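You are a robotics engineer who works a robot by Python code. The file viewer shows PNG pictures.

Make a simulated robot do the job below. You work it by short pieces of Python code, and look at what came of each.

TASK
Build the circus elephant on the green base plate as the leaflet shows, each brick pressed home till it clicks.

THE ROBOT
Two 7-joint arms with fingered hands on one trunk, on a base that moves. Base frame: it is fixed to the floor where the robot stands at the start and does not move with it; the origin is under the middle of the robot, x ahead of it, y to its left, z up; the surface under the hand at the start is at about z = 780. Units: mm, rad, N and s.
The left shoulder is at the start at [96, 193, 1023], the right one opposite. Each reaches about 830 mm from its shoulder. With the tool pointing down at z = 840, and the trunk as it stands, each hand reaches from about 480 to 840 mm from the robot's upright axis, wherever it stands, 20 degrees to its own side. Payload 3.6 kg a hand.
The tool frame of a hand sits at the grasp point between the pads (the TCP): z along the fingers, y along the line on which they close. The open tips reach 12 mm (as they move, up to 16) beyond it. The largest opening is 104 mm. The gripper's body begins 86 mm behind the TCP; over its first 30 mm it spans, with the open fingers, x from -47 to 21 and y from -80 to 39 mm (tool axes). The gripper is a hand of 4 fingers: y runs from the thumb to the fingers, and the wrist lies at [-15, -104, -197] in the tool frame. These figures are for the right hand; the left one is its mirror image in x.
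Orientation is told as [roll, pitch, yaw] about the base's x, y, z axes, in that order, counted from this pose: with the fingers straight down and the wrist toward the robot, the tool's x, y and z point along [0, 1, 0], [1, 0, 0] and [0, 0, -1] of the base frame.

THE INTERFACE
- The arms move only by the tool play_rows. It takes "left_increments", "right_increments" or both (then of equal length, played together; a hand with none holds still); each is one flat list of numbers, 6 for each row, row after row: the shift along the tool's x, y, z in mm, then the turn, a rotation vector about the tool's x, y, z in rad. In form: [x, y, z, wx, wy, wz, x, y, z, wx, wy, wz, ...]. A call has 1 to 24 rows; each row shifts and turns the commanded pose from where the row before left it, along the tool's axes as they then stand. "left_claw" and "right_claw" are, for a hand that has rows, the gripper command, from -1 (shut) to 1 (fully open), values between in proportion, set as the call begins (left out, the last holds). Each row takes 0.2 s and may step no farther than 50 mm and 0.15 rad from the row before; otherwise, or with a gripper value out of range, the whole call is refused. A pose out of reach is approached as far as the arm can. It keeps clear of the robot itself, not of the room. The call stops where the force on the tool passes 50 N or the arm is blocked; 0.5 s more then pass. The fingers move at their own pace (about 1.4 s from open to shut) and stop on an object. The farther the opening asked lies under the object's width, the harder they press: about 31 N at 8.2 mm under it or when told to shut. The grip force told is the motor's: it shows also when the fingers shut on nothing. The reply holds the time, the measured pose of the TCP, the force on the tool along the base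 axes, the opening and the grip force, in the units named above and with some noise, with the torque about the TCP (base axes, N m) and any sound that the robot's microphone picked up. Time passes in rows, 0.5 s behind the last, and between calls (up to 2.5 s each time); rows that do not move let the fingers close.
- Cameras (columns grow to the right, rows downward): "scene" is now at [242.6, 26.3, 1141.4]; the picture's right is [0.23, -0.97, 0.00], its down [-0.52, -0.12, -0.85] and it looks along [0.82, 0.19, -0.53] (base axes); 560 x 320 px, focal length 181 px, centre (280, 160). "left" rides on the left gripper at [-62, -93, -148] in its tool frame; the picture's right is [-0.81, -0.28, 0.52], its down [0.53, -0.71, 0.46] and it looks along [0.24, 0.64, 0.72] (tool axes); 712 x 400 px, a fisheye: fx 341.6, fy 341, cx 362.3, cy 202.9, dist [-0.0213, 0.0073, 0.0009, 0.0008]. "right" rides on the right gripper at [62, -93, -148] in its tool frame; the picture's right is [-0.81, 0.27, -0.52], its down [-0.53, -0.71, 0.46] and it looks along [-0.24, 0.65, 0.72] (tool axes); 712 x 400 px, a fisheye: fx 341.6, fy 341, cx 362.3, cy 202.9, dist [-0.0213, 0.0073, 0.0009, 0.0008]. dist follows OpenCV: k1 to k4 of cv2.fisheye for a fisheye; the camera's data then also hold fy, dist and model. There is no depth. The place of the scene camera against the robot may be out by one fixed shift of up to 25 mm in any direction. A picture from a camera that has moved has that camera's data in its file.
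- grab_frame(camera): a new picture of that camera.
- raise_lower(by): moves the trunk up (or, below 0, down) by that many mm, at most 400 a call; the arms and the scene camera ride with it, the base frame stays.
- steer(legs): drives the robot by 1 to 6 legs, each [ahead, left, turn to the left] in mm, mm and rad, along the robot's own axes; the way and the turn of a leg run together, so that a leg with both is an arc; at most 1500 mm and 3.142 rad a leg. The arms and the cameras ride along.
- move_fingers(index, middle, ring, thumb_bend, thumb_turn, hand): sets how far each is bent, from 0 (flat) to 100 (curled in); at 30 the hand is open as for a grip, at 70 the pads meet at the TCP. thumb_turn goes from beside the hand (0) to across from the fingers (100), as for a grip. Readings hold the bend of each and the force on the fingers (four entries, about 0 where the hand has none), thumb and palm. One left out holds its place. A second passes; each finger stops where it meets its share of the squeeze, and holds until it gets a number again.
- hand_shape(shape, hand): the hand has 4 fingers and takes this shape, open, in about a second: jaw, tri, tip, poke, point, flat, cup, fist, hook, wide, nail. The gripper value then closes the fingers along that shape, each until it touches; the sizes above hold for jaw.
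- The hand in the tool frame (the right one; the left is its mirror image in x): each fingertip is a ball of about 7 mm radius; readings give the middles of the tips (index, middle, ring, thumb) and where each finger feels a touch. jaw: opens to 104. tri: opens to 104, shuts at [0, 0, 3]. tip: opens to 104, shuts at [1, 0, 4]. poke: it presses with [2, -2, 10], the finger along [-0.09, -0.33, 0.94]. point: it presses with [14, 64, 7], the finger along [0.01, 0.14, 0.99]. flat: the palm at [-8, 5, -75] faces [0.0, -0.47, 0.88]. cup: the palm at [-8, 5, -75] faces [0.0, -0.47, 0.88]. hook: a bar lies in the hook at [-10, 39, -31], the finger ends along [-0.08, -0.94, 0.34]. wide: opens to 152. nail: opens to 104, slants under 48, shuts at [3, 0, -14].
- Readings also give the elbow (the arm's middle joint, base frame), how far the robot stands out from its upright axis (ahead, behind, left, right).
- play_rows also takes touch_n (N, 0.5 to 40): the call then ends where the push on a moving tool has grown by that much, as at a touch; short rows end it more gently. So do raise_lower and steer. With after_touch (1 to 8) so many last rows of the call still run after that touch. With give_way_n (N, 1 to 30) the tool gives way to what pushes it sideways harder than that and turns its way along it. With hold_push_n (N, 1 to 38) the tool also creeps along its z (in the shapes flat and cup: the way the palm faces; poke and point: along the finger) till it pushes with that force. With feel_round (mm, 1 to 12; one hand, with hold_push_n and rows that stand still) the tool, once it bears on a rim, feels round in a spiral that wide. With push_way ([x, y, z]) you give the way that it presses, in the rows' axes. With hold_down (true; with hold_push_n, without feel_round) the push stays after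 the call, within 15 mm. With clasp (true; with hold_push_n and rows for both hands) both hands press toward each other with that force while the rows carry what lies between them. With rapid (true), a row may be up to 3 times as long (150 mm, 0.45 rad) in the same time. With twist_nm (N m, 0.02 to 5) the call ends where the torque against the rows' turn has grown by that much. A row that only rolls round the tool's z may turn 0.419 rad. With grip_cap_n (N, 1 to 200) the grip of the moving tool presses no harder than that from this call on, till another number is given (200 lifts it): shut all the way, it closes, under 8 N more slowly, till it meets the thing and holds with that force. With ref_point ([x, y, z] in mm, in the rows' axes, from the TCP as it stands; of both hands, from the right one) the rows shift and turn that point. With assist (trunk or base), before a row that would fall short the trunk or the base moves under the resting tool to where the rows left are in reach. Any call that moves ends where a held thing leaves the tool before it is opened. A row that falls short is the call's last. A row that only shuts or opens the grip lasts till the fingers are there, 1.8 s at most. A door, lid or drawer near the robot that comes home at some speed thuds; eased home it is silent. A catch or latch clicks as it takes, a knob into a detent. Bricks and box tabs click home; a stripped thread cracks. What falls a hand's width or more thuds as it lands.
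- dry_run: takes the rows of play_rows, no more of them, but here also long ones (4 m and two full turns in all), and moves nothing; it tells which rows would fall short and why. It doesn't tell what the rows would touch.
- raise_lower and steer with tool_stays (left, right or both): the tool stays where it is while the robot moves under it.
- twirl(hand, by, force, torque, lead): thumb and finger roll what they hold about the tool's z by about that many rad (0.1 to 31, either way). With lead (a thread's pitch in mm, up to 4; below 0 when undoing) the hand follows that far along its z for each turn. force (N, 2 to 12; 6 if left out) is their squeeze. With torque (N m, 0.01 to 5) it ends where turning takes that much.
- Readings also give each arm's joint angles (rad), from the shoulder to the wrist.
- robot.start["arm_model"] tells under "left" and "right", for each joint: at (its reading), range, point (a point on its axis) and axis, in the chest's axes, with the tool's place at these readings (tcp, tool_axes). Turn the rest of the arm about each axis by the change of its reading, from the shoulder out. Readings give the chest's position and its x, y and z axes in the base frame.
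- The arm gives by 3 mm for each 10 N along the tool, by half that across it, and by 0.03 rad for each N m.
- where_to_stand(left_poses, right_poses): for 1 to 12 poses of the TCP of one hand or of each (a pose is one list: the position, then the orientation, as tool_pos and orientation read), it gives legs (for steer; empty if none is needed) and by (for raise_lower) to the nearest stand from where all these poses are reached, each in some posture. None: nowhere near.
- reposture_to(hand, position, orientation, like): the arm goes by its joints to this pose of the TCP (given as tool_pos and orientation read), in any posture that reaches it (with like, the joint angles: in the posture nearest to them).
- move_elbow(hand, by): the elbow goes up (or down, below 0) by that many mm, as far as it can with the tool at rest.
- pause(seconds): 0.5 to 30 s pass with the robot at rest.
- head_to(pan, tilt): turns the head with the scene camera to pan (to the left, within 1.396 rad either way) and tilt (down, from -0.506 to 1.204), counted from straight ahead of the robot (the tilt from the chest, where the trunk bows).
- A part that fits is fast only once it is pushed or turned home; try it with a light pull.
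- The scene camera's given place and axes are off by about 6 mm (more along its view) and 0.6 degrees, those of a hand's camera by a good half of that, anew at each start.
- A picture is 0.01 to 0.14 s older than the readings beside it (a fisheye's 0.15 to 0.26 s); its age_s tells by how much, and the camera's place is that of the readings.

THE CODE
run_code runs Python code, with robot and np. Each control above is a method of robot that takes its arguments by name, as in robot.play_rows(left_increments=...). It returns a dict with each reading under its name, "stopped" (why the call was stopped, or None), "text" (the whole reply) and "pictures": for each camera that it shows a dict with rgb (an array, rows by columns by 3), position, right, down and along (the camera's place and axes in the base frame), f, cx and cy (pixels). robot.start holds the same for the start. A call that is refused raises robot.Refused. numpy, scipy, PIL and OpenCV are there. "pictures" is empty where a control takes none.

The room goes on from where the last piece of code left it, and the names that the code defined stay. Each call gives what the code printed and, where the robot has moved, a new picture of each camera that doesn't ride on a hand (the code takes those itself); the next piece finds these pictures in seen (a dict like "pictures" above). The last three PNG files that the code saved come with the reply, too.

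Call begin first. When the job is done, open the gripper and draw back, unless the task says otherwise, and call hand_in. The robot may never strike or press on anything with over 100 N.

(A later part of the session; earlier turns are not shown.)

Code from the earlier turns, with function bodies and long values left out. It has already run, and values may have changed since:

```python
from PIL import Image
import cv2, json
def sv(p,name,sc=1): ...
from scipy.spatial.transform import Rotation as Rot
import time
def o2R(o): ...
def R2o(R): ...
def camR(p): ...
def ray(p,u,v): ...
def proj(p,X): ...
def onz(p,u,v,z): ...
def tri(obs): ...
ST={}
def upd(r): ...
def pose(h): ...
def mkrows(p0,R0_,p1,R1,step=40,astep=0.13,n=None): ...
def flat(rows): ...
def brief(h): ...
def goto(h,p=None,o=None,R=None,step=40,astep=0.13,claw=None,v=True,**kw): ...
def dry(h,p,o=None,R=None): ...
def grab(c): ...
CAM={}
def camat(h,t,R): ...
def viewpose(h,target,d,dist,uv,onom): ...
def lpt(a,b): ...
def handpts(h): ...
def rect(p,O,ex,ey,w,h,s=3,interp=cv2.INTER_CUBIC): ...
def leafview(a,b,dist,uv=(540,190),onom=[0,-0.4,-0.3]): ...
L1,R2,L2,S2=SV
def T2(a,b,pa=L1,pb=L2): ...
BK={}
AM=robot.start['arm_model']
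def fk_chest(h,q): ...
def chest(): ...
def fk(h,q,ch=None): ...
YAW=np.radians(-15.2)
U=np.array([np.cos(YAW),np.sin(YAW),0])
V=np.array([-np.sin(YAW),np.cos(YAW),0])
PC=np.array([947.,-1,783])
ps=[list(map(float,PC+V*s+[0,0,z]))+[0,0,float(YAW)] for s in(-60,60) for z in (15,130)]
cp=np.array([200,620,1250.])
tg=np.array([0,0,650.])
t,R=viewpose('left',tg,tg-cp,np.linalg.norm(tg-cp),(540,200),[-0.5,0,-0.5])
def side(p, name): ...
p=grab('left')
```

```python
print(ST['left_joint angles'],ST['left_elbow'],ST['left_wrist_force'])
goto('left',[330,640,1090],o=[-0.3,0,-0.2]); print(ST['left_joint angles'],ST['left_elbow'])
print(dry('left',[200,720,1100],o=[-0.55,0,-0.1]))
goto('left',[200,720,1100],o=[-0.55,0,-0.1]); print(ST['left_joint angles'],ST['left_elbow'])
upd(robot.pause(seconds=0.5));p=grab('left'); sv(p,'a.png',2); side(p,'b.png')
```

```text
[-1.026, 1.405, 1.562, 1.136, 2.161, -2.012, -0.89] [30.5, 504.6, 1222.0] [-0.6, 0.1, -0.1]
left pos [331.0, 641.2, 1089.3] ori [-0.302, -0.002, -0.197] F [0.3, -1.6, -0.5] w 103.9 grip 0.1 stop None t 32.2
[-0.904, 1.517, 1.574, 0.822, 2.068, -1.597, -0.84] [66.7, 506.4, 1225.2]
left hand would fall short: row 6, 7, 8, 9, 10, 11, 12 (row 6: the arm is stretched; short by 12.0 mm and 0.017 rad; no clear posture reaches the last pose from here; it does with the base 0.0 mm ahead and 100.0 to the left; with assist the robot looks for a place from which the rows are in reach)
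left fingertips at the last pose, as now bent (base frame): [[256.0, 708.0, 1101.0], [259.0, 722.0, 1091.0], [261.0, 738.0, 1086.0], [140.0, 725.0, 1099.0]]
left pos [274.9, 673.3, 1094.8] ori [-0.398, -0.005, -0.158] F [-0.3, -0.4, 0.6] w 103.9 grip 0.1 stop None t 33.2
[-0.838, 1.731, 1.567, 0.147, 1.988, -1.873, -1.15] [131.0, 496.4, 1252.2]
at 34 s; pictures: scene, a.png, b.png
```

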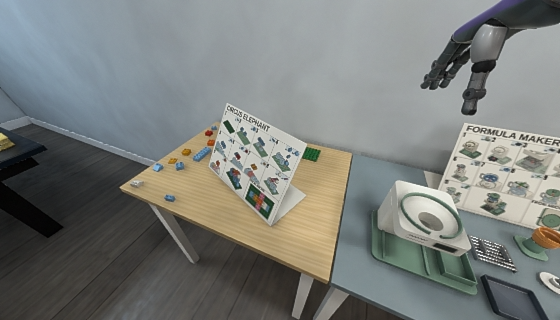

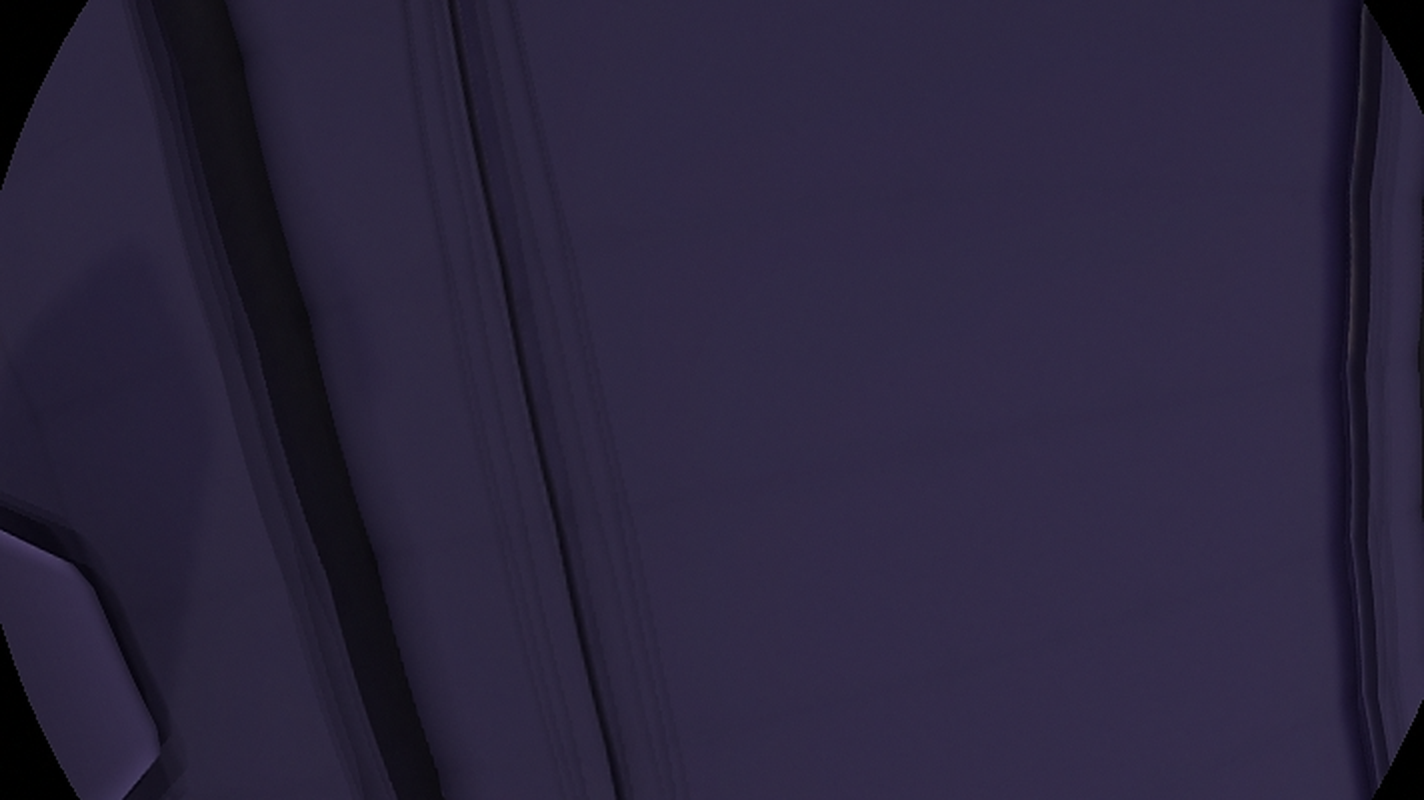

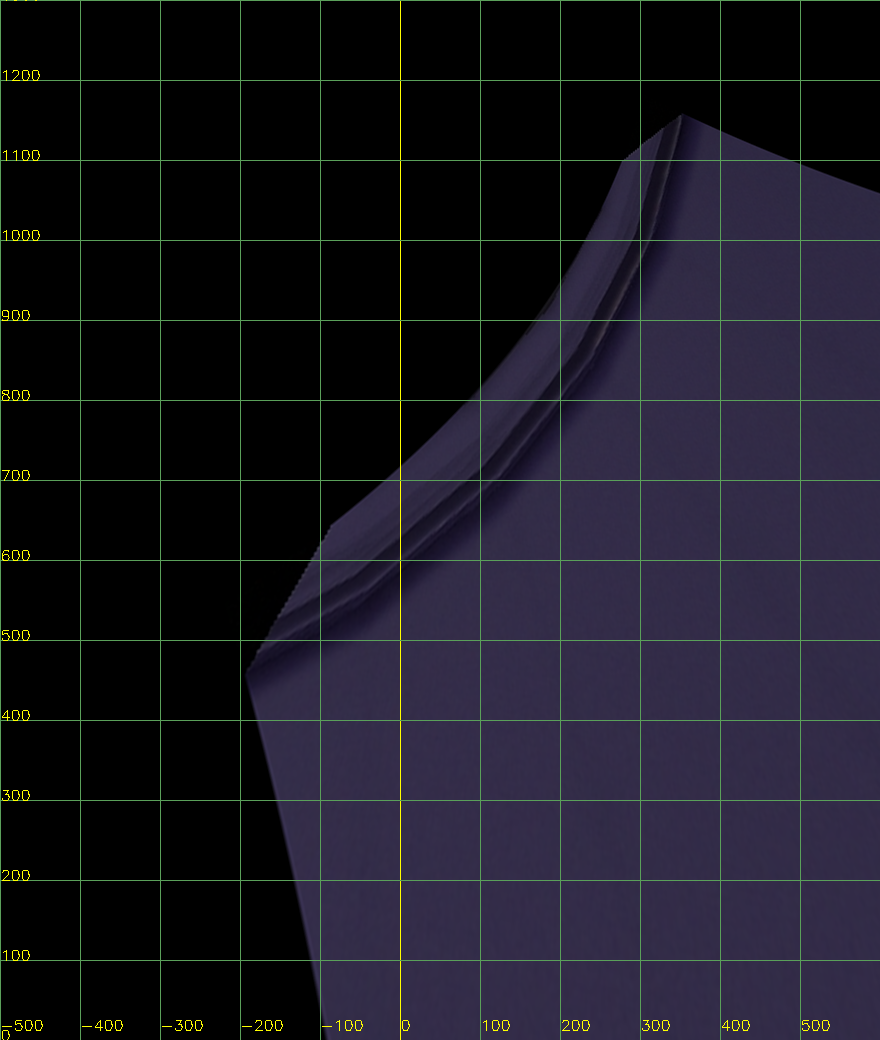

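```python
from scipy.optimize import least_squares
def segd(p,a,b):
    t=np.clip((p-a)@(b-a)/((b-a)@(b-a)),0,1); return np.linalg.norm(p-a-t*(b-a))
def camclear(h,q):
    t,R,pts,_=fk_chest(h,q); return segd(t+R@CAM[h]['p'],pts[4],pts[5])
for q in ([-0.838, 1.731, 1.567, 0.147, 1.988, -1.873, -1.15],[-1.026, 1.405, 1.562, 1.136, 2.161, -2.012, -0.89],AM['left']['at'],[-0.197, 2.149, 0.73, 1.107, 1.95, -1.166, 0.052]): print(camclear('left',q))
print(camclear('right',AM['right']['at']))
q0=np.array(ST['left_joint angles']); lim=np.array(AM['left']['range'])
def res(q):
    t,R,pts,_=fk('left',q); c=camat('left',t,R); uv=proj(c,[50,0,600])
    return np.r_[(uv-[540,200])/20,(c['position']-[150,600,1050])/60,max(0,110-camclear('left',q))/3,(q-q0)*0.5,max(0,400-t[1])/10]
best=[]
rng=np.random.default_rng(0)
for i in range(20):
    s=least_squares(res,np.clip(q0+rng.normal(0,0.8,7),lim[:,0]+.11,lim[:,1]-.11),bounds=(lim[:,0]+.1,lim[:,1]-.1)); best.append((s.cost,s.x))
best.sort(key=lambda a:a[0])
for c,q in best[:8:2]:
    t,R,pts,_=fk('left',q); print(round(c,2),np.round(q,2).tolist(),t,np.round(R2o(R),2).tolist(),camat('left',t,R)['position'],pts[3],camclear('left',q))
```

```text
26.123340944504225
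32.936929063597596
88.2889565752098
91.55926777110294
92.34173163789433
19.5 [-1.05, 1.07, 1.02, 1.33, 1.9, -1.81, 0.44] [ 46.6 510.2 930.8] [0.22, 1.38, 1.41] [ 153.   602.8 1045.7] [ -69.6  478.7 1193.4] 91.5527468044675
19.5 [-1.04, 1.07, 1.02, 1.33, 1.9, -1.82, 0.44] [ 46.6 510.1 930.8] [0.23, 1.38, 1.41] [ 153.1  602.8 1045.7] [ -69.9  478.4 1192.6] 91.55265389604357
19.5 [-1.04, 1.07, 1.02, 1.33, 1.89, -1.82, 0.44] [ 46.5 510.1 930.9] [0.23, 1.38, 1.42] [ 153.1  602.8 1045.7] [ -70.2  478.3 1192. ] 91.55255093174272
19.5 [-1.03, 1.06, 1.02, 1.33, 1.88, -1.83, 0.45] [ 46.5 509.9 931. ] [0.24, 1.38, 1.43] [ 153.1  602.7 1045.6] [ -71.   477.7 1190.3] 91.55246980696948
at 34 s; pictures: none, as the robot has not moved
```

```python
def toq(h,q):
    t,R,_,_=fk(h,q)
    r=upd(robot.reposture_to(hand=h,position=[float(x) for x in t],orientation=[float(x) for x in R2o(R)],like=[float(x) for x in q])); brief(h); print(ST[h+'_joint angles']); return r
toq('left',best[0][1])
upd(robot.pause(seconds=0.5));p=grab('left'); sv(p,'a.png',2); side(p,'b.png'); print(ST['chest position'],ST['stands out'])
```

```text
left pos [45.7, 509.7, 930.7] ori [0.219, 1.379, 1.403] F [0.2, -0.3, 0.6] w 103.9 grip 0.1 stop None t 36.2
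[-1.051, 1.056, 1.047, 1.342, 1.892, -1.829, 0.438]
[39.8, -0.6, 1226.5] [615.0, 260.0, 737.0, 486.0]
at 37 s; pictures: scene, a.png, b.png
```

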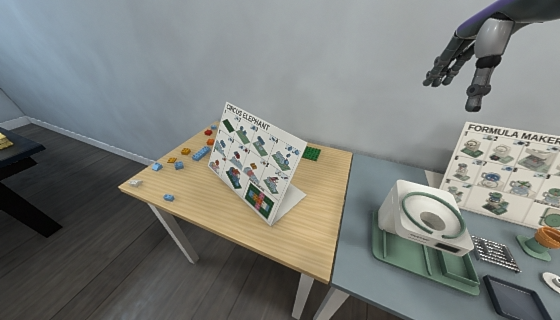

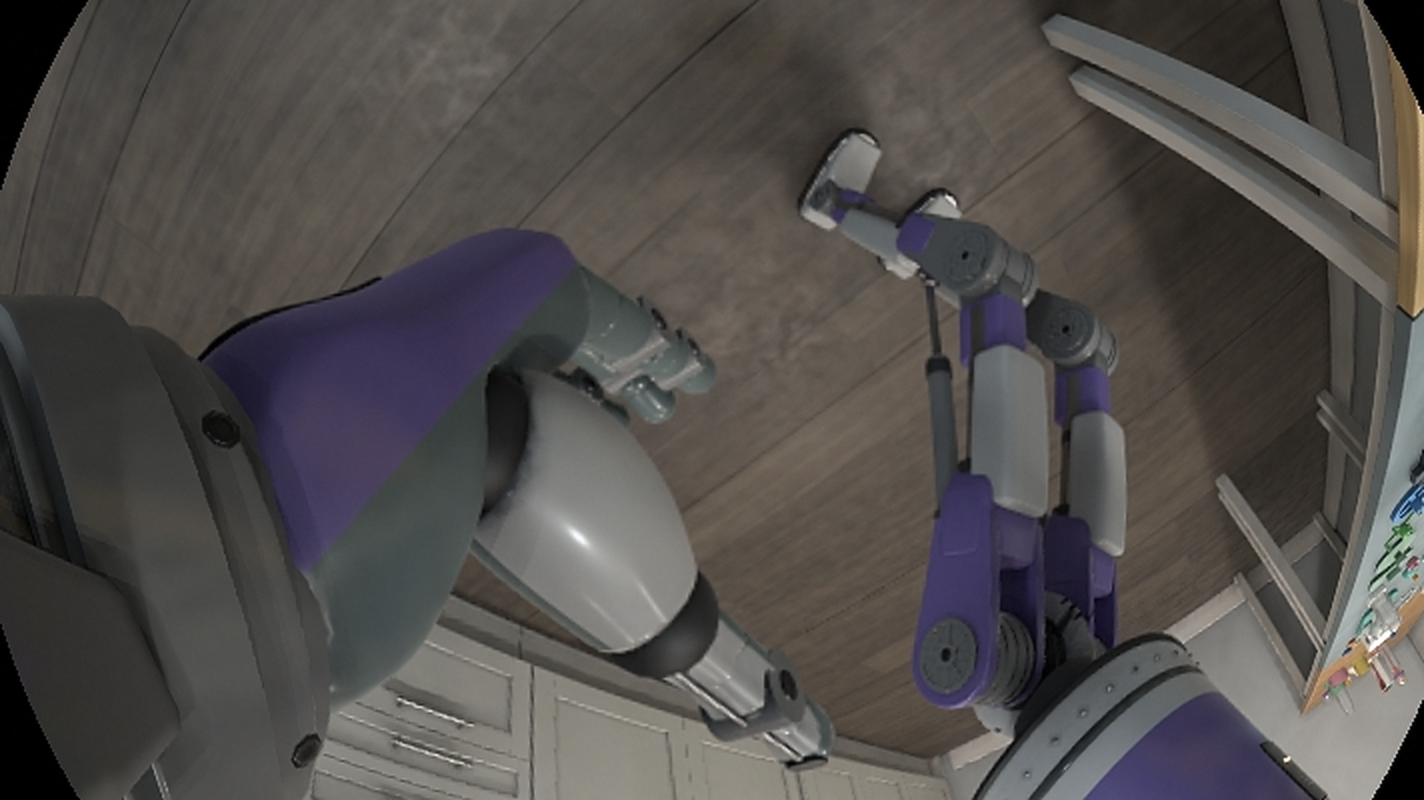

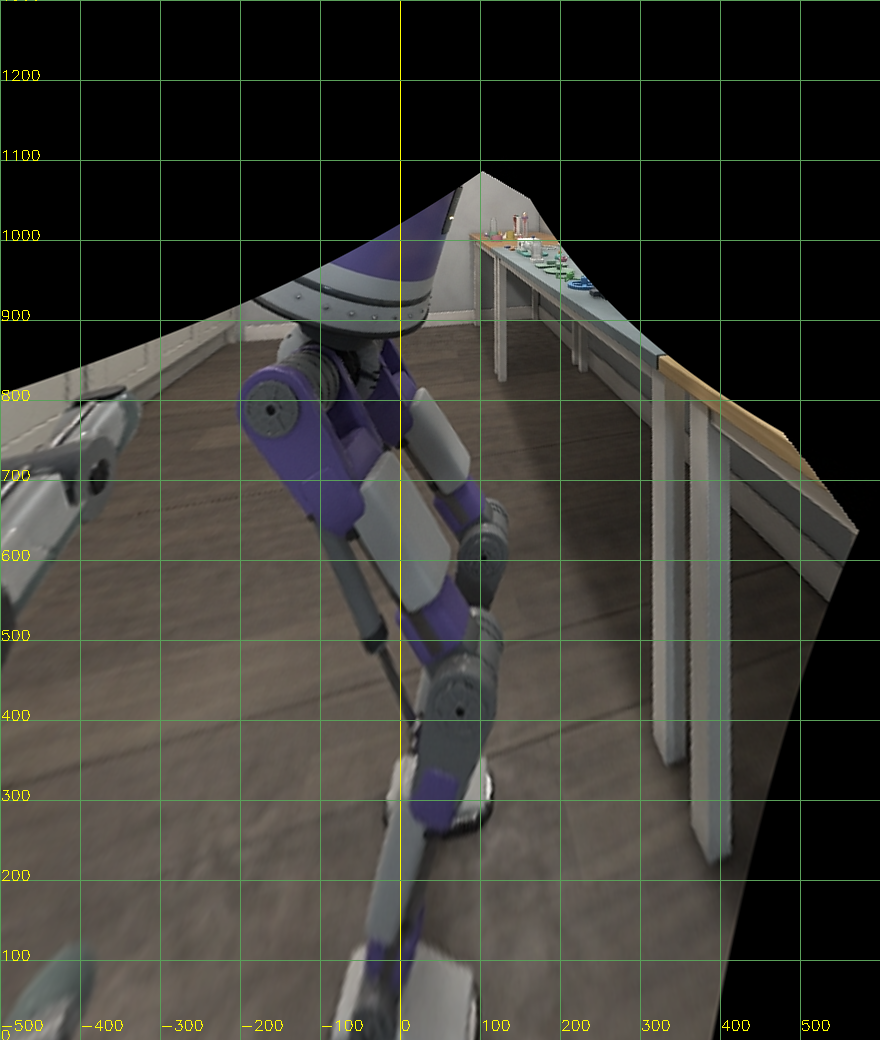

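```python
def W(u,v,z=0): return u*U+v*V+np.array([0,0,z])
def uvz(p): p=np.asarray(p,float); return np.array([p@U,p@V,p[2]])
LF=dict(BL=np.array([770,417,780.]),BR=np.array([515,85,780.]),TL=np.array([882,329,1046.]),TR=np.array([627,0,1046.]))
def quad(a,b,c,d,n=22,m=16):
    s,t=np.meshgrid(np.linspace(0,1,n),np.linspace(0,1,m)); s=s.reshape(-1,1);t=t.reshape(-1,1)
    return (1-t)*((1-s)*a+s*b)+t*((1-s)*c+s*d)
bkv=np.array([150,-113,0.])
OB_leaf=np.vstack([quad(LF['BL'],LF['BR'],LF['TL'],LF['TR']),quad(LF['BL']+bkv,LF['BR']+bkv,LF['TL'],LF['TR'])])
print([uvz(onz(S2,u/3,v/3,923)) for u,v in [(1197,542),(1200,700),(1400,765),(1345,578)]])
OB_mach=np.vstack([quad(W(470,-90,930),W(700,-90,930),W(470,-290,930),W(700,-290,930),12,10),quad(W(470,-90,930),W(700,-90,930),W(470,-90,780),W(700,-90,780),12,8)])
from scipy.spatial import cKDTree
KD=cKDTree(np.vstack([OB_leaf,OB_mach]))
def chest_at(x,y,hd,tr):
    f=tr/200; c=np.array([77.2,-1,1035.4])*(1-f)+np.array([36.5,-2,1225.4])*f; pit=np.radians(36.75*(1-f)+23.5*f)
    Rz=Rot.from_euler('z',hd).as_matrix()
    return np.array([x,y,0])+Rz@c, Rz@Rot.from_euler('y',pit).as_matrix()
def spheres(h,q,ch=None):
    t,R,pts,_=fk(h,q,ch); s=1 if h=='right' else -1
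    C=[pts[1]+(pts[3]-pts[1])*a for a in np.linspace(0,1,7)]; r=[62]*7
    C+=[pts[3]+(pts[5]-pts[3])*a for a in np.linspace(0,1,7)[1:]]; r+=[55,60,75,75,60,50]
    C+=[t+R@CAM[h]['p'],t+R@np.array([-12*s,-70,-150]),t+R@np.array([-12*s,-25,-100]),t+R@np.array([-12*s,0,-50])]; r+=[35,50,55,60]
    return np.array(C),np.array(r)
def clear(h,q,ch=None):
    C,r=spheres(h,q,ch); return KD.query(C)[0]-r
def ik(h,t,R,q0,ch=None,wq=0.05,elb=None):
    lim=np.array(AM[h]['range'])
    def res(q):
        tt,RR,pts,_=fk(h,q,ch)
        e=np.r_[tt-t,Rot.from_matrix(RR@R.T).as_rotvec()*300,(q-q0)*wq]
        if elb is not None: e=np.r_[e,(pts[3][2]-elb)*0.02]
        return e
    s=least_squares(res,np.clip(q0,lim[:,0]+.06,lim[:,1]-.06),bounds=(lim[:,0]+.05,lim[:,1]-.05),xtol=1e-4,ftol=1e-4)
    return s.x,np.linalg.norm(s.fun[:6])
qR=np.array([1.5,1.0,-0.9,1.4,-1.7,1.4,-2.2])
t0=time.time()
for tr in (0,100,200):
  for (u0,v0,hd) in [(260,200,0),(260,200,15),(260,200,30),(260,120,15),(260,280,15),(220,200,30),(290,200,15)]:
    b=W(u0,v0); ch=chest_at(b[0],b[1],np.radians(hd),tr); out=[]
    for (v,z) in [(190,797),(305,797),(190,920),(305,920)]:
        t=W(914,v,z); R=o2R([0,0,YAW])
        q,e=ik('right',t,R,qR,ch,elb=ch[0][2]); out.append((round(e),round(clear('right',q,ch).min()),round(q[3],1),round(q[5],1),round(q[6],1)))
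    print(tr,u0,v0,hd,[tuple(map(float,o)) for o in out])
print(time.time()-t0)
```

```text
[array([ 671.9, -113.9,  923. ]), array([ 483.9, -106.6,  923. ]), array([ 487. , -234.2,  923. ]), array([ 676.4, -240.4,  923. ])]
0 260 200 0 [(0.0, 44.0, 1.7, 1.3, -1.8), (0.0, 62.0, 1.5, 1.3, -1.7), (0.0, 45.0, 1.7, 1.6, -2.0), (0.0, 69.0, 1.4, 1.7, -1.9)]
0 260 200 15 [(0.0, 43.0, 2.0, 1.3, -1.7), (0.0, 57.0, 1.8, 1.4, -1.6), (0.0, 44.0, 1.9, 1.6, -2.0), (0.0, 53.0, 1.7, 1.7, -1.8)]
0 260 200 30 [(0.0, 44.0, 2.1, 1.3, -1.7), (0.0, 25.0, 2.0, 1.4, -1.6), (0.0, 44.0, 2.1, 1.6, -2.0), (0.0, 22.0, 1.9, 1.7, -1.8)]
0 260 120 15 [(0.0, 42.0, 1.8, 1.4, -1.6), (0.0, 70.0, 1.5, 1.4, -1.6), (0.0, 42.0, 1.8, 1.7, -1.9), (0.0, 71.0, 1.5, 1.7, -1.8)]
0 260 280 15 [(0.0, 46.0, 2.0, 1.2, -1.9), (0.0, 18.0, 1.9, 1.3, -1.7), (0.0, 48.0, 2.0, 1.5, -2.1), (0.0, 14.0, 1.9, 1.7, -1.9)]
0 220 200 30 [(0.0, 45.0, 1.9, 1.2, -1.8), (0.0, 35.0, 1.8, 1.3, -1.7), (0.0, 46.0, 1.9, 1.6, -2.1), (0.0, 30.0, 1.8, 1.7, -1.9)]
0 290 200 15 [(0.0, 43.0, 2.1, 1.3, -1.6), (0.0, 53.0, 1.9, 1.4, -1.5), (0.0, 45.0, 2.0, 1.7, -1.9), (0.0, 50.0, 1.8, 1.8, -1.8)]
100 260 200 0 [(0.0, 96.0, 1.6, 0.9, -1.5), (0.0, 57.0, 1.3, 1.0, -1.5), (0.0, 117.0, 1.6, 1.3, -1.9), (0.0, 84.0, 1.4, 1.3, -1.8)]
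100 260 200 15 [(0.0, 104.0, 1.8, 1.0, -1.5), (0.0, 70.0, 1.6, 1.1, -1.4), (0.0, 122.0, 1.9, 1.3, -1.8), (0.0, 88.0, 1.7, 1.4, -1.7)]
100 260 200 30 [(0.0, 87.0, 1.9, 1.0, -1.5), (0.0, 55.0, 1.8, 1.1, -1.3), (0.0, 97.0, 2.0, 1.3, -1.8), (0.0, 66.0, 1.9, 1.5, -1.6)]
100 260 120 15 [(0.0, 112.0, 1.7, 1.1, -1.4), (0.0, 69.0, 1.3, 1.0, -1.4), (0.0, 132.0, 1.7, 1.4, -1.7), (0.0, 90.0, 1.4, 1.4, -1.7)]
100 260 280 15 [(0.0, 85.0, 1.8, 0.9, -1.6), (0.0, 46.0, 1.7, 1.0, -1.4), (0.0, 96.0, 1.9, 1.2, -1.9), (0.0, 58.0, 1.8, 1.4, -1.8)]
100 220 200 30 [(0.0, 94.0, 1.8, 0.9, -1.6), (0.0, 58.0, 1.6, 1.0, -1.4), (0.0, 111.0, 1.9, 1.3, -1.9), (0.0, 71.0, 1.7, 1.4, -1.7)]
100 290 200 15 [(0.0, 110.0, 1.9, 1.1, -1.4), (0.0, 70.0, 1.7, 1.1, -1.3), (0.0, 119.0, 2.0, 1.4, -1.7), (0.0, 87.0, 1.8, 1.5, -1.6)]
200 260 200 0 [(0.0, 86.0, 1.3, 0.6, -1.3), (0.0, 36.0, 0.9, 0.6, -1.5), (0.0, 126.0, 1.5, 1.0, -1.7), (0.0, 90.0, 1.2, 1.0, -1.6)]
200 260 200 15 [(0.0, 103.0, 1.5, 0.7, -1.1), (0.0, 60.0, 1.3, 0.7, -1.2), (0.0, 134.0, 1.7, 1.1, -1.6), (0.0, 90.0, 1.5, 1.1, -1.5)]
200 260 200 30 [(0.0, 109.0, 1.7, 0.8, -1.1), (0.0, 70.0, 1.5, 0.8, -1.0), (0.0, 134.0, 1.9, 1.1, -1.6), (0.0, 90.0, 1.8, 1.2, -1.4)]
200 260 120 15 [(0.0, 104.0, 1.4, 0.7, -1.1), (0.0, 53.0, 1.0, 0.7, -1.3), (0.0, 134.0, 1.6, 1.1, -1.5), (0.0, 90.0, 1.3, 1.1, -1.5)]
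200 260 280 15 [(0.0, 96.0, 1.6, 0.7, -1.2), (0.0, 61.0, 1.5, 0.7, -1.1), (0.0, 123.0, 1.8, 1.0, -1.7), (0.0, 90.0, 1.7, 1.1, -1.6)]
200 220 200 30 [(0.0, 97.0, 1.5, 0.7, -1.2), (0.0, 58.0, 1.3, 0.7, -1.2), (0.0, 126.0, 1.7, 1.0, -1.7), (0.0, 90.0, 1.6, 1.1, -1.6)]
200 290 200 15 [(0.0, 112.0, 1.6, 0.8, -1.0), (0.0, 70.0, 1.4, 0.8, -1.0), (0.0, 134.0, 1.9, 1.1, -1.5), (0.0, 90.0, 1.6, 1.2, -1.4)]
7.227670907974243
at 37 s; pictures: none, as the robot has not moved
```

```python
for q in ([-0.1,0.3,0.3,0.5,1.5,-0.3,0.4],[-0.2,0.3,0.0,0.6,1.57,0,0],[-0.2,0.3,0.0,0.6,0,0,0]):
    t,R,pts,_=fk('left',q); print(t,np.round(R2o(R),2).tolist(),pts[3],pts[5],camat('left',t,R)['position'])
```

```text
[-53.  400.9 459.6] [-0.08, 0.56, 1.97] [-61.6 292.5 947. ] [-87.3 403.  680.7] [ -9.6 420.2 635.3]
[-102.6  376.9  456.3] [0.03, 0.4, 1.42] [-88.5 284.3 957.5] [-113.9  359.3  679. ] [-43.8 338.1 624.1]
[-148.7  404.8  462.8] [0.31, 0.65, 0.02] [-88.5 284.3 957.5] [-114.   359.3  679. ] [-147.4  303.9  614.2]
at 37 s; pictures: none, as the robot has not moved
```

```python
toq('left',[-0.2,0.33,0.0,0.6,1.57,0,0]); print(ST['stands out'])
def base(): 
    b=ST['robot x, y, heading']; return np.array([b[0],b[1],0.]),b[2]
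def leg_to(u,v,hd):
    b,h=base(); d=W(u,v)-b; c,s=np.cos(h),np.sin(h)
    return [float(c*d[0]+s*d[1]),float(-s*d[0]+c*d[1]),float(np.radians(hd)-h)]
def drive(u,v,hd,**kw):
    r=upd(robot.steer(legs=[leg_to(u,v,hd)],**kw)); b,h=base(); print('base',uvz(b),round(np.degrees(h),1),r['stopped'],ST['clock']); return r
t0=time.time()
drive(60,230,18); print(time.time()-t0)
print(ST['text'])
upd(robot.head_to(pan=-0.3,tilt=1.15))
```

```text
left pos [-99.2, 398.2, 461.3] ori [0.037, 0.376, 1.397] F [-1.0, 0.8, -0.9] w 103.8 grip 0.1 stop None t 39.3
[-0.201, 0.304, 0.086, 0.604, 1.517, -0.026, -0.035]
[615.0, 260.0, 485.0, 486.0]
base [ 22.3 232.2   0. ] 17.8 None 41.9
2.0515518188476562
clock: 41.9
left_tool_pos: [-134.0, 564.9, 460.5]
left_orientation: [0.035, 0.376, 1.713]
left_wrist_force: [0.4, -0.6, 0.4]
left_moment: [0.03, -0.01, -0.01]
left_width: 103.8
left_finger_force: 0.1
left_shape: jaw
left_bend: [30.0, 30.0, 30.0, 30.0, 97.0]
left_finger forces: [0.0, 0.1, 0.1, 0.1, 0.0, 0.1]
left_fingertips: [[-5.5, 58.0, 2.8], [11.1, 59.3, 3.1], [27.7, 60.4, -0.3], [-0.5, -58.5, 2.4]]
left_joint angles: [-0.201, 0.304, 0.087, 0.606, 1.518, -0.03, -0.035]
left_elbow: [-89.2, 468.2, 959.0]
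right_tool_pos: [665.0, 172.4, 1233.5]
right_orientation: [0.001, 0.002, 0.315]
right_wrist_force: [0.5, 0.2, -0.3]
right_moment: [0.03, 0.02, 0.0]
right_width: 103.8
right_finger_force: 0.0
right_shape: jaw
right_bend: [30.0, 30.0, 30.0, 30.0, 97.0]
right_finger forces: [0.0, 0.0, 0.0, 0.0, 0.0, 0.1]
right_fingertips: [[6.3, 57.8, 3.3], [-11.5, 59.2, 3.9], [-28.0, 59.1, -0.3], [-0.4, -59.9, 2.0]]
right_joint angles: [2.059, 0.834, -0.96, 1.728, -1.916, 1.785, -2.403]
right_elbow: [474.5, -82.2, 1253.5]
trunk travel left (down, up): [-448.0, 88.0]
robot x, y, heading: [82.4, 218.2, 0.31]
stands out: [614.0, 260.0, 485.0, 486.0]
chest position: [121.9, 229.6, 1226.5]
chest axes: [[0.8723, 0.284, -0.3981], [-0.3093, 0.951, 0.0007], [0.3788, 0.1225, 0.9173]]
head pan, tilt: [0.15, 0.698]
at 43 s; pictures: scene
```

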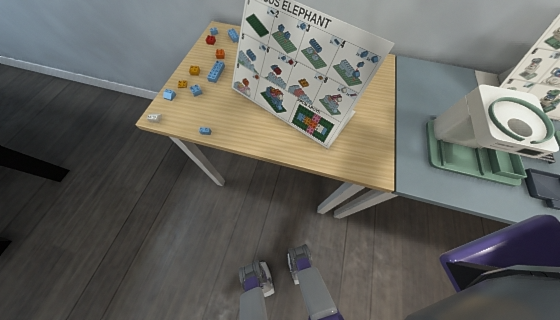

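```python
p=seen['scene']
for nm,(u,v,z) in dict(legL=(222,185,0),legR=(320,213,0),legR2=(336,218,0),tabFL=(136,125,780),tabFR=(394,190,780),kneeL=(252,263,450),kneeR=(298,247,450)).items(): print(nm,uvz(onz(p,u,v,z)))
def drive(u,v,hd=None,turn_first=True,**kw):
    b,h=base(); h1=h if hd is None else np.radians(hd); d=W(u,v)-b
    ha=h1 if turn_first else h
    c,s=np.cos(ha),np.sin(ha); tl=[float(c*d[0]+s*d[1]),float(-s*d[0]+c*d[1]),0.]
    legs=[tl] if np.hypot(*d[:2])>3 else []
    if abs(h1-h)>0.01: legs=([[0.,0.,float(h1-h)]]+legs) if turn_first else (legs+[[0.,0.,float(h1-h)]])
    r=upd(robot.steer(legs=legs,**kw)); b,h=base(); print('base',uvz(b),round(np.degrees(h),1),r['stopped'],ST['clock']); return r
drive(255,235)
brief('right'); print(uvz(ST['right_tool_pos']))
p=grab('right'); sv(p,'a.png',2)
```

```text
legL [399.9 806.2   0. ]
legR [401.9  79.3   0. ]
legR2 [399.5 -31.5   0. ]
tabFL [365.1 856.  780. ]
tabFR [374.3  19.5 780. ]
kneeL [ 48.4 381.1 450. ]
kneeR [156.  216.7 450. ]
base [207.7 234.8   0. ] 18.2 stopped in leg 1: the robot was blocked (the scanner: something stands in the base's way); the commanded pose is now the measured one 49.4
right pos [845.3, 126.2, 1234.5] ori [-0.001, 0.002, 0.316] F [0.8, 0.2, -0.6] w 103.8 grip 0.1 stop stopped in leg 1: the robot was blocked (the scanner: something stands in the base's way); the commanded pose is now the measured one t 49.4
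[ 782.6  343.4 1234.5]
at 49 s; pictures: scene, a.png
```

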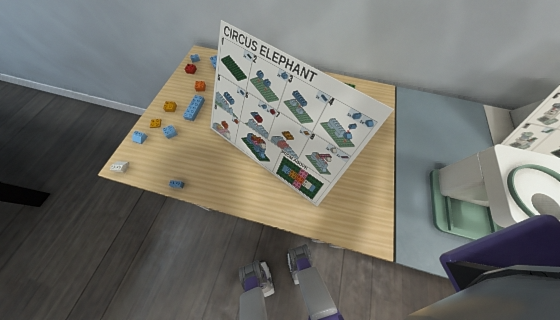

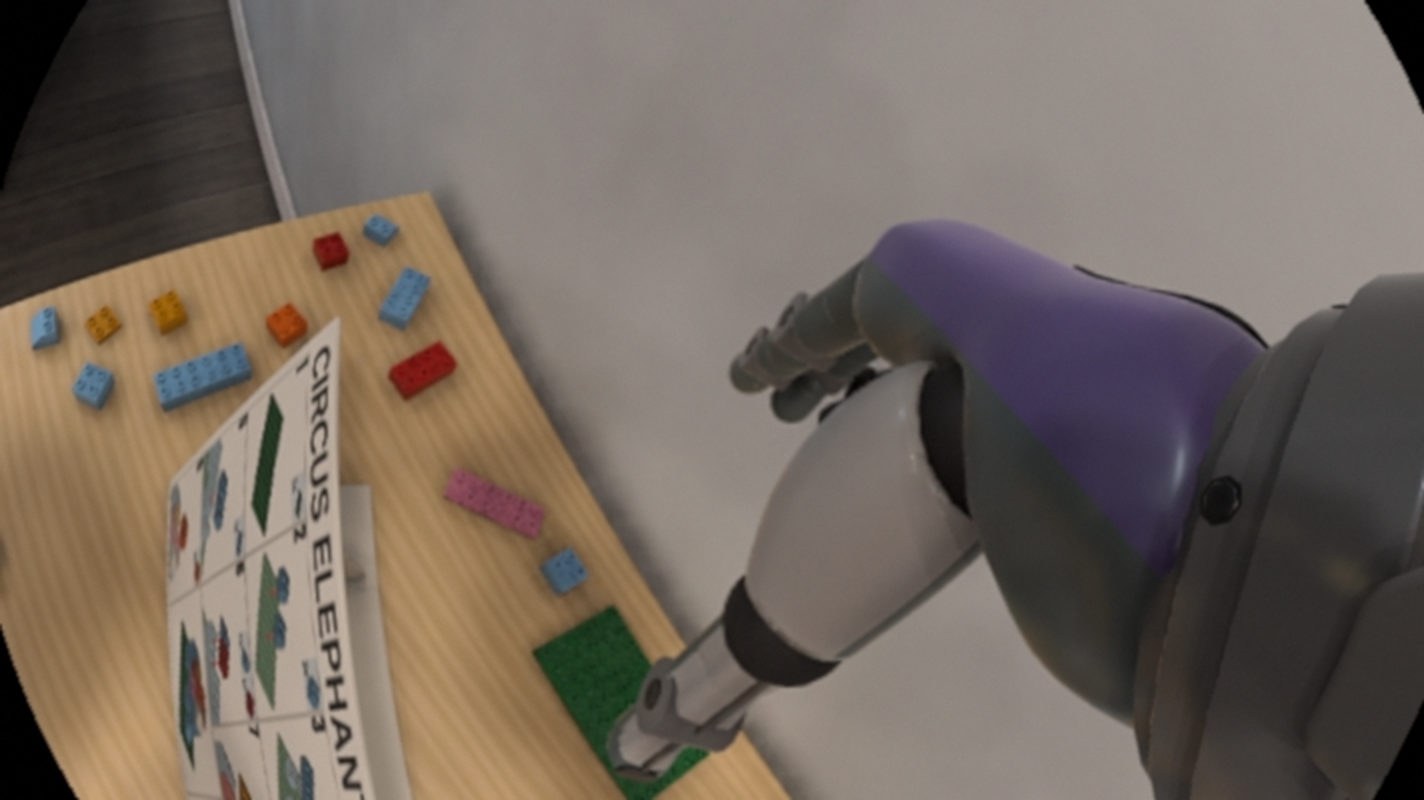

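```python
qc=np.array(ST['right_joint angles'])
for (u,v,z,yw) in [(914,190,797,0),(914,305,797,0),(914,190,920,0),(914,305,920,0),(930,384,795,20),(906,472,790,30),(906,472,790,70)]:
    t=W(u,v,z); R=o2R([0,0,YAW+np.radians(yw)]); o=[]
    for elb in (1100,1200,1300):
        q,e=ik('right',t,R,qR,elb=elb); pts=fk('right',q)[2]
        o.append((round(e),round(clear('right',q).min()),uvz(pts[3]).round().tolist()))
    print(u,v,z,yw,o,np.round(q,2).tolist())
print(dry('right',W(900,245,1000),o=[0,0,YAW]))
```

```text
914 190 797 0 [(0, 66, [626.0, -22.0, 1100.0]), (0, 81, [668.0, 28.0, 1200.0]), (0, 82, [670.0, 37.0, 1207.0])] [2.03, 0.85, -2.52, 1.36, -2.36, 0.57, -1.3]
914 305 797 0 [(0, 34, [652.0, 71.0, 1100.0]), (0, 45, [676.0, 134.0, 1198.0]), (0, 45, [676.0, 134.0, 1198.0])] [1.99, 0.54, -2.52, 1.17, -2.12, 0.62, -1.31]
914 190 920 0 [(0, 83, [616.0, -40.0, 1100.0]), (0, 114, [640.0, -44.0, 1200.0]), (0, 126, [651.0, -13.0, 1270.0])] [2.39, 1.01, -2.52, 1.59, -2.13, 0.77, -1.63]
914 305 920 0 [(0, 54, [649.0, 50.0, 1100.0]), (0, 88, [672.0, 49.0, 1200.0]), (0, 90, [672.0, 95.0, 1281.0])] [2.31, 0.65, -2.52, 1.42, -1.96, 0.77, -1.49]
930 384 795 20 [(0, 14, [652.0, 139.0, 1100.0]), (0, 28, [663.0, 186.0, 1169.0]), (0, 28, [663.0, 185.0, 1170.0])] [1.89, 0.37, -2.52, 0.83, -1.69, 0.36, -1.96]
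906 472 790 30 [(0, -22, [628.0, 225.0, 1100.0]), (0, -24, [629.0, 247.0, 1131.0]), (0, -24, [629.0, 247.0, 1131.0])] [1.77, 0.14, -2.51, 0.49, -1.15, 0.37, -2.56]
906 472 790 70 [(70, -15, [664.0, 171.0, 1156.0]), (70, -15, [664.0, 171.0, 1156.0]), (70, -15, [664.0, 172.0, 1156.0])] [1.82, 0.43, -2.21, 0.96, -1.57, 0.21, -2.95]
every row is in reach
right fingertips at the last pose, as now bent (base frame): [[990.0, -9.0, 996.0], [987.0, -25.0, 995.0], [982.0, -42.0, 999.0], [876.0, 16.0, 997.0]]
at 49 s; pictures: scene
```

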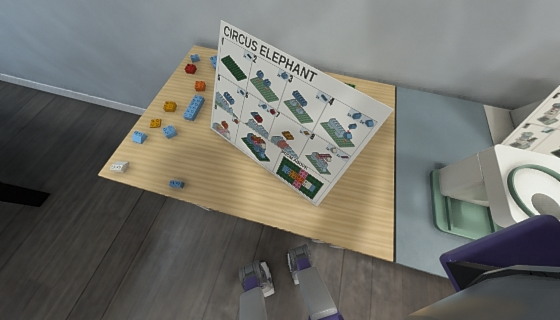

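```python
drive(205,300,25,turn_first=False)
drive(245,300)
print(uvz(ST['right_tool_pos']))
for (u,v,z,yw) in [(914,190,797,0),(914,305,797,0),(914,190,920,0),(914,305,920,0),(930,384,795,20),(906,472,790,30),(906,472,790,70)]:
    t=W(u,v,z); R=o2R([0,0,YAW+np.radians(yw)]); o=[]
    for elb in (1100,1200,1300):
        q,e=ik('right',t,R,qR,elb=elb); pts=fk('right',q)[2]
        o.append((round(e),round(clear('right',q).min()),uvz(pts[3]).round().tolist()))
    print(u,v,z,yw,o,np.round(q,2).tolist())
```

```text
base [206.3 299.    0. ] 24.9 None 51.3
base [241.2 298.2   0. ] 25.1 None 52.8
[ 800.2  479.5 1233.3]
914 190 797 0 [(0, 62, [619.0, -16.0, 1100.0]), (0, 87, [677.0, 20.0, 1200.0]), (0, 89, [682.0, 26.0, 1207.0])] [2.1, 1.32, -2.52, 1.63, -2.62, 0.64, -1.3]
914 305 797 0 [(0, 45, [673.0, 58.0, 1100.0]), (0, 61, [717.0, 109.0, 1200.0]), (0, 61, [721.0, 122.0, 1212.0])] [2.07, 0.98, -2.52, 1.57, -2.49, 0.74, -1.13]
914 190 920 0 [(0, 111, [631.0, -36.0, 1204.0]), (0, 111, [631.0, -36.0, 1203.0]), (0, 132, [658.0, 9.0, 1300.0])] [-0.02, 1.92, -0.21, 1.85, -2.29, 0.67, -1.51]
914 305 920 0 [(0, 60, [664.0, 41.0, 1100.0]), (0, 90, [689.0, 40.0, 1200.0]), (0, 90, [699.0, 65.0, 1261.0])] [2.45, 1.16, -2.52, 1.8, -2.26, 0.95, -1.48]
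930 384 795 20 [(0, 33, [693.0, 107.0, 1100.0]), (0, 53, [727.0, 165.0, 1200.0]), (0, 53, [727.0, 174.0, 1207.0])] [2.03, 0.81, -2.52, 1.38, -2.44, 0.47, -1.37]
906 472 790 30 [(0, 3, [704.0, 168.0, 1100.0]), (0, 3, [724.0, 237.0, 1200.0]), (0, 3, [724.0, 237.0, 1200.0])] [2.0, 0.61, -2.52, 1.27, -2.36, 0.41, -1.44]
906 472 790 70 [(36, 13, [726.0, 196.0, 1186.0]), (36, 13, [726.0, 197.0, 1186.0]), (36, 13, [726.0, 197.0, 1186.0])] [1.93, 0.74, -2.37, 1.26, -1.57, 0.11, -2.95]
at 53 s; pictures: scene
```

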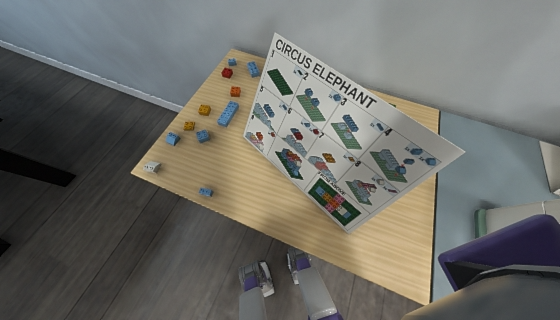

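```python
def status(h='right'):
    q=np.array(ST[h+'_joint angles']); c=clear(h,q)
    print('uvz',uvz(ST[h+'_tool_pos']),'ori',np.round(np.array(ST[h+'_orientation'])-[0,0,YAW],3).tolist(),'F',uvz(ST[h+'_wrist_force']),'w',ST[h+'_width'],'g',ST[h+'_finger_force'],'clr',round(c.min()),int(c.argmin()),'cam',round(camclear(h,q)),'elb',uvz(ST[h+'_elbow']).round(),'q',np.round(q,2).tolist(),ST.get('stopped') or '')
    return c.min()
def RY(yw,pitch=0,roll=0): return Rot.from_euler('z',YAW+np.radians(yw)).as_matrix()@o2R([np.radians(roll),np.radians(pitch),0])
def gmove(u,v,z,R=None,seg=80,minclr=15,h='right',step=30,**kw):
    p0,Ra=pose(h); p1=W(u,v,z); R=Ra if R is None else R
    rv=Rot.from_matrix(Ra.T@R).as_rotvec()
    n=max(1,int(np.ceil(max(np.linalg.norm(p1-p0)/seg,np.linalg.norm(rv)/0.45))))
    for i in range(1,n+1):
        pt=p0+(p1-p0)*i/n; Rt=Ra@Rot.from_rotvec(rv*i/n).as_matrix()
        qn=np.array(ST[h+'_joint angles']); qp,e=ik(h,pt,Rt,qn)
        if clear(h,qp).min()<minclr and clear(h,qp).min()<clear(h,qn).min():
            print('predicted clearance low',clear(h,qp).min(),e); status(h); return False
        r=goto(h,pt,R=Rt,v=False,step=step,astep=0.1,**kw)
        if r['stopped'] or np.linalg.norm(pose(h)[0]-pt)>8: print('short',np.linalg.norm(pose(h)[0]-pt)); status(h); return False
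    status(h); return True
r=upd(robot.hand_shape(shape='tri',hand='right')); print(ST['right_fingertips'])
gmove(880,240,1200,RY(0)) and gmove(880,240,1080) and gmove(880,230,950)
upd(robot.pause(seconds=0.5)); p=grab('right'); sv(p,'a.png',2)
```

```text
[[8.7, 58.0, 2.8], [-8.8, 58.5, 3.8], [-25.8, -7.8, -51.0], [-0.4, -59.9, 2.0]]
uvz [ 882.6  239.4 1199.9] ori [0.003, 0.0, -0.004] F [-0.1 -0.5 -0.5] w 102.0 g 0.1 clr 138 3 cam 92 elb [ 673.   13. 1232.] q [1.94, 1.38, -0.91, 1.86, -2.01, 1.86, -2.19] 
uvz [ 881.6  239.2 1078.5] ori [-0.002, 0.0, -0.002] F [0.  0.7 0.2] w 102.0 g 0.1 clr 146 3 cam 92 elb [ 642.  -25. 1223.] q [1.66, 1.56, -1.05, 2.03, -2.08, 1.49, -1.99] 
uvz [880.8 230.2 949.9] ori [-0.002, 0.0, -0.004] F [-0.5  0.4 -0.3] w 102.0 g 0.0 clr 97 13 cam 92 elb [ 637.  -28. 1211.] q [1.4, 1.58, -1.23, 2.02, -2.32, 1.15, -1.77]
at 62 s; pictures: scene, a.png
```

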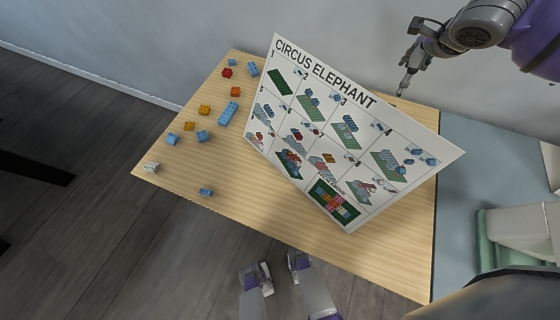

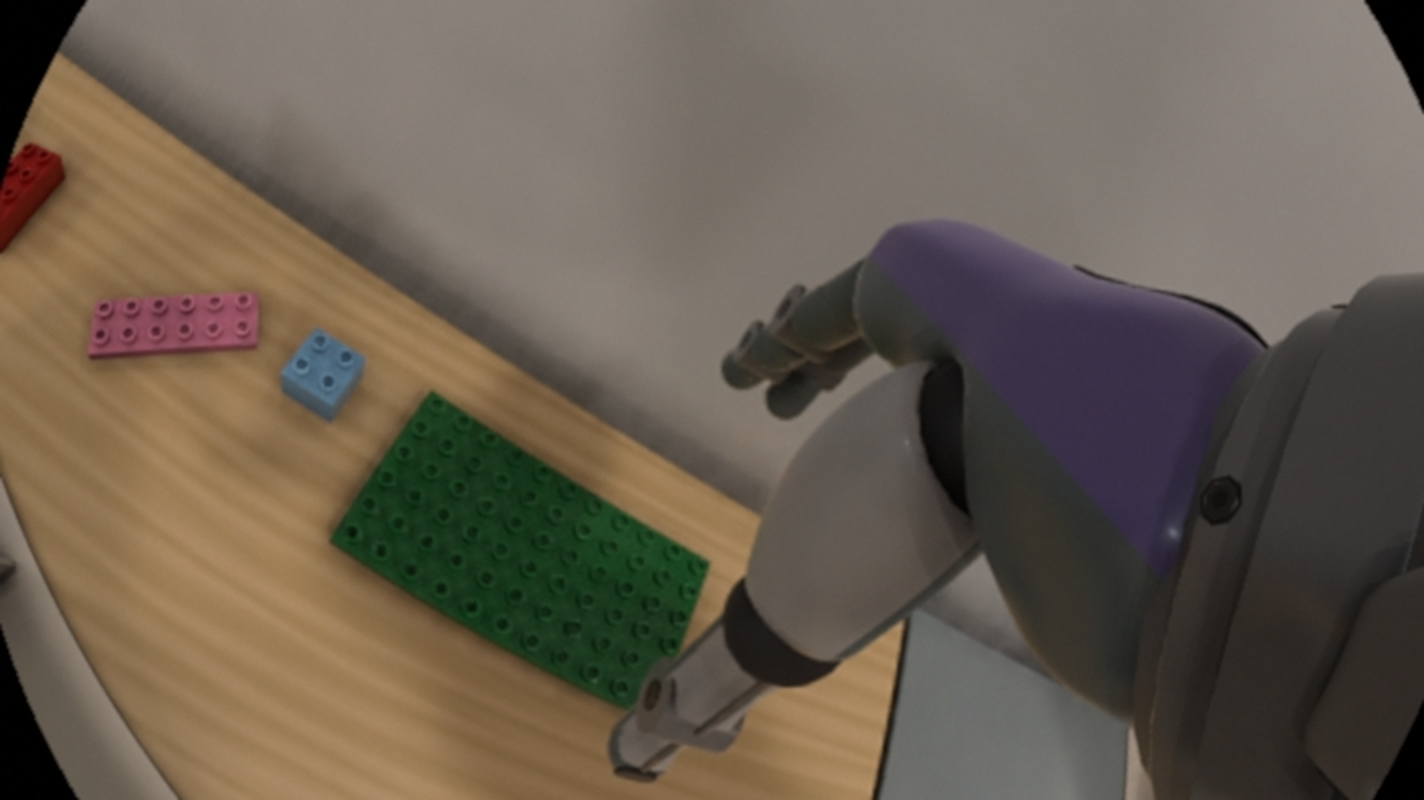

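```python
def shot(h='right',n=3,wait=0.5):
    upd(robot.pause(seconds=wait))
    ps=[grab(h) for i in range(n)]
    p=dict(ps[0]); p['rgb']=np.mean([q['rgb'].astype(float) for q in ps],0).round().astype(np.uint8)
    for k in('position','right','down','along'): p[k]=np.mean([q[k] for q in ps],0)
    p['tool']=pose(h); p['h']=h; p['spread']=np.std([q['position'] for q in ps],0); p['tips']=ST[h+'_fingertips']
    return p
CAL=[]
CAL.append(shot()); print(CAL[-1]['spread'],ST['clock'])
goto('right',claw=-0.35,v=False)
for (u,v,z,yw,pi,ro) in [(890,190,900,0,0,0),(910,170,850,0,0,0),(880,230,850,0,0,0),(900,190,880,25,0,0),(900,180,880,-25,0,0),(900,200,900,0,12,0),(900,200,880,0,-12,0),(900,180,880,0,0,14),(890,240,880,10,0,-14)]:
    if not gmove(u,v,z,RY(yw,pi,ro)): break
    CAL.append(shot())
print(ST['right_fingertips'])
ims=[c['rgb'] for c in CAL[1:]]
Image.fromarray(np.vstack([np.hstack(ims[i:i+3]) for i in (0,3,6)])).resize((1602,900),Image.LANCZOS).save('a.png')
Image.fromarray(CAL[2]['rgb'][100:400,60:420]).resize((1440,1200),Image.BICUBIC).save('b.png')
```

```text
[0. 0. 0.] 62.9
uvz [887.2 190.3 900.3] ori [0.0, 0.0, -0.002] F [-0.2 -0.1  0.4] w 34.0 g 0.1 clr 93 10 cam 92 elb [ 629.  -37. 1215.] q [1.3, 1.62, -1.31, 1.93, -2.4, 0.94, -1.72] 
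uvz [910.3 172.2 848.3] ori [0.0, 0.001, -0.002] F [ 0.9 -0.5  0.1] w 34.0 g 0.0 clr 95 10 cam 92 elb [ 640.  -28. 1198.] q [1.22, 1.54, -1.36, 1.75, -2.46, 0.78, -1.71] 
uvz [882.  229.9 852. ] ori [-0.004, -0.004, 0.005] F [-1.2 -0.1  0.3] w 34.0 g 0.1 clr 64 10 cam 92 elb [ 650.  -12. 1180.] q [1.23, 1.46, -1.32, 1.88, -2.55, 0.98, -1.59] 
uvz [900.9 189.2 880.8] ori [0.0, 0.004, 0.431] F [-0.6 -0.5 -0.8] w 34.0 g 0.0 clr 114 10 cam 92 elb [ 626.  -41. 1216.] q [1.21, 1.63, -1.3, 1.77, -2.15, 0.53, -2.34] 
uvz [899.5 179.7 880.1] ori [0.001, -0.004, -0.435] F [-0.7  0.7 -0.1] w 34.0 g 0.1 clr 83 10 cam 92 elb [ 653.  -14. 1187.] q [1.23, 1.48, -1.23, 1.85, -2.45, 1.25, -1.36] 
uvz [899.6 199.  900.4] ori [0.004, 0.211, -0.002] F [-1.1  0.4 -0.3] w 34.0 g 0.0 clr 120 9 cam 92 elb [ 651.  -14. 1199.] q [1.28, 1.51, -1.17, 1.72, -2.05, 1.05, -2.06] 
uvz [901.4 198.5 879.6] ori [-0.007, -0.209, 0.003] F [0.3 0.3 0. ] w 34.0 g 0.1 clr 60 10 cam 92 elb [ 635.  -30. 1199.] q [1.12, 1.57, -1.29, 1.97, -2.85, 0.95, -1.38] 
uvz [899.9 181.  880.3] ori [0.245, -0.006, 0.003] F [ 0.5 -0.6  0.8] w 34.0 g 0.0 clr 107 10 cam 92 elb [ 620.  -49. 1227.] q [1.09, 1.68, -1.27, 1.82, -2.42, 0.51, -1.58] 
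uvz [888.7 240.4 883.3] ori [-0.247, 0.006, 0.175] F [0.4 0.3 0.4] w 34.0 g 0.0 clr 63 10 cam 92 elb [ 664.    4. 1164.] q [1.2, 1.38, -1.15, 1.9, -2.53, 1.23, -1.94] 
[[9.0, 23.9, 3.9], [-8.9, 24.4, 4.4], [-25.4, -6.5, -54.8], [-0.4, -25.2, 3.3]]
at 83 s; pictures: scene, a.png, b.png
```

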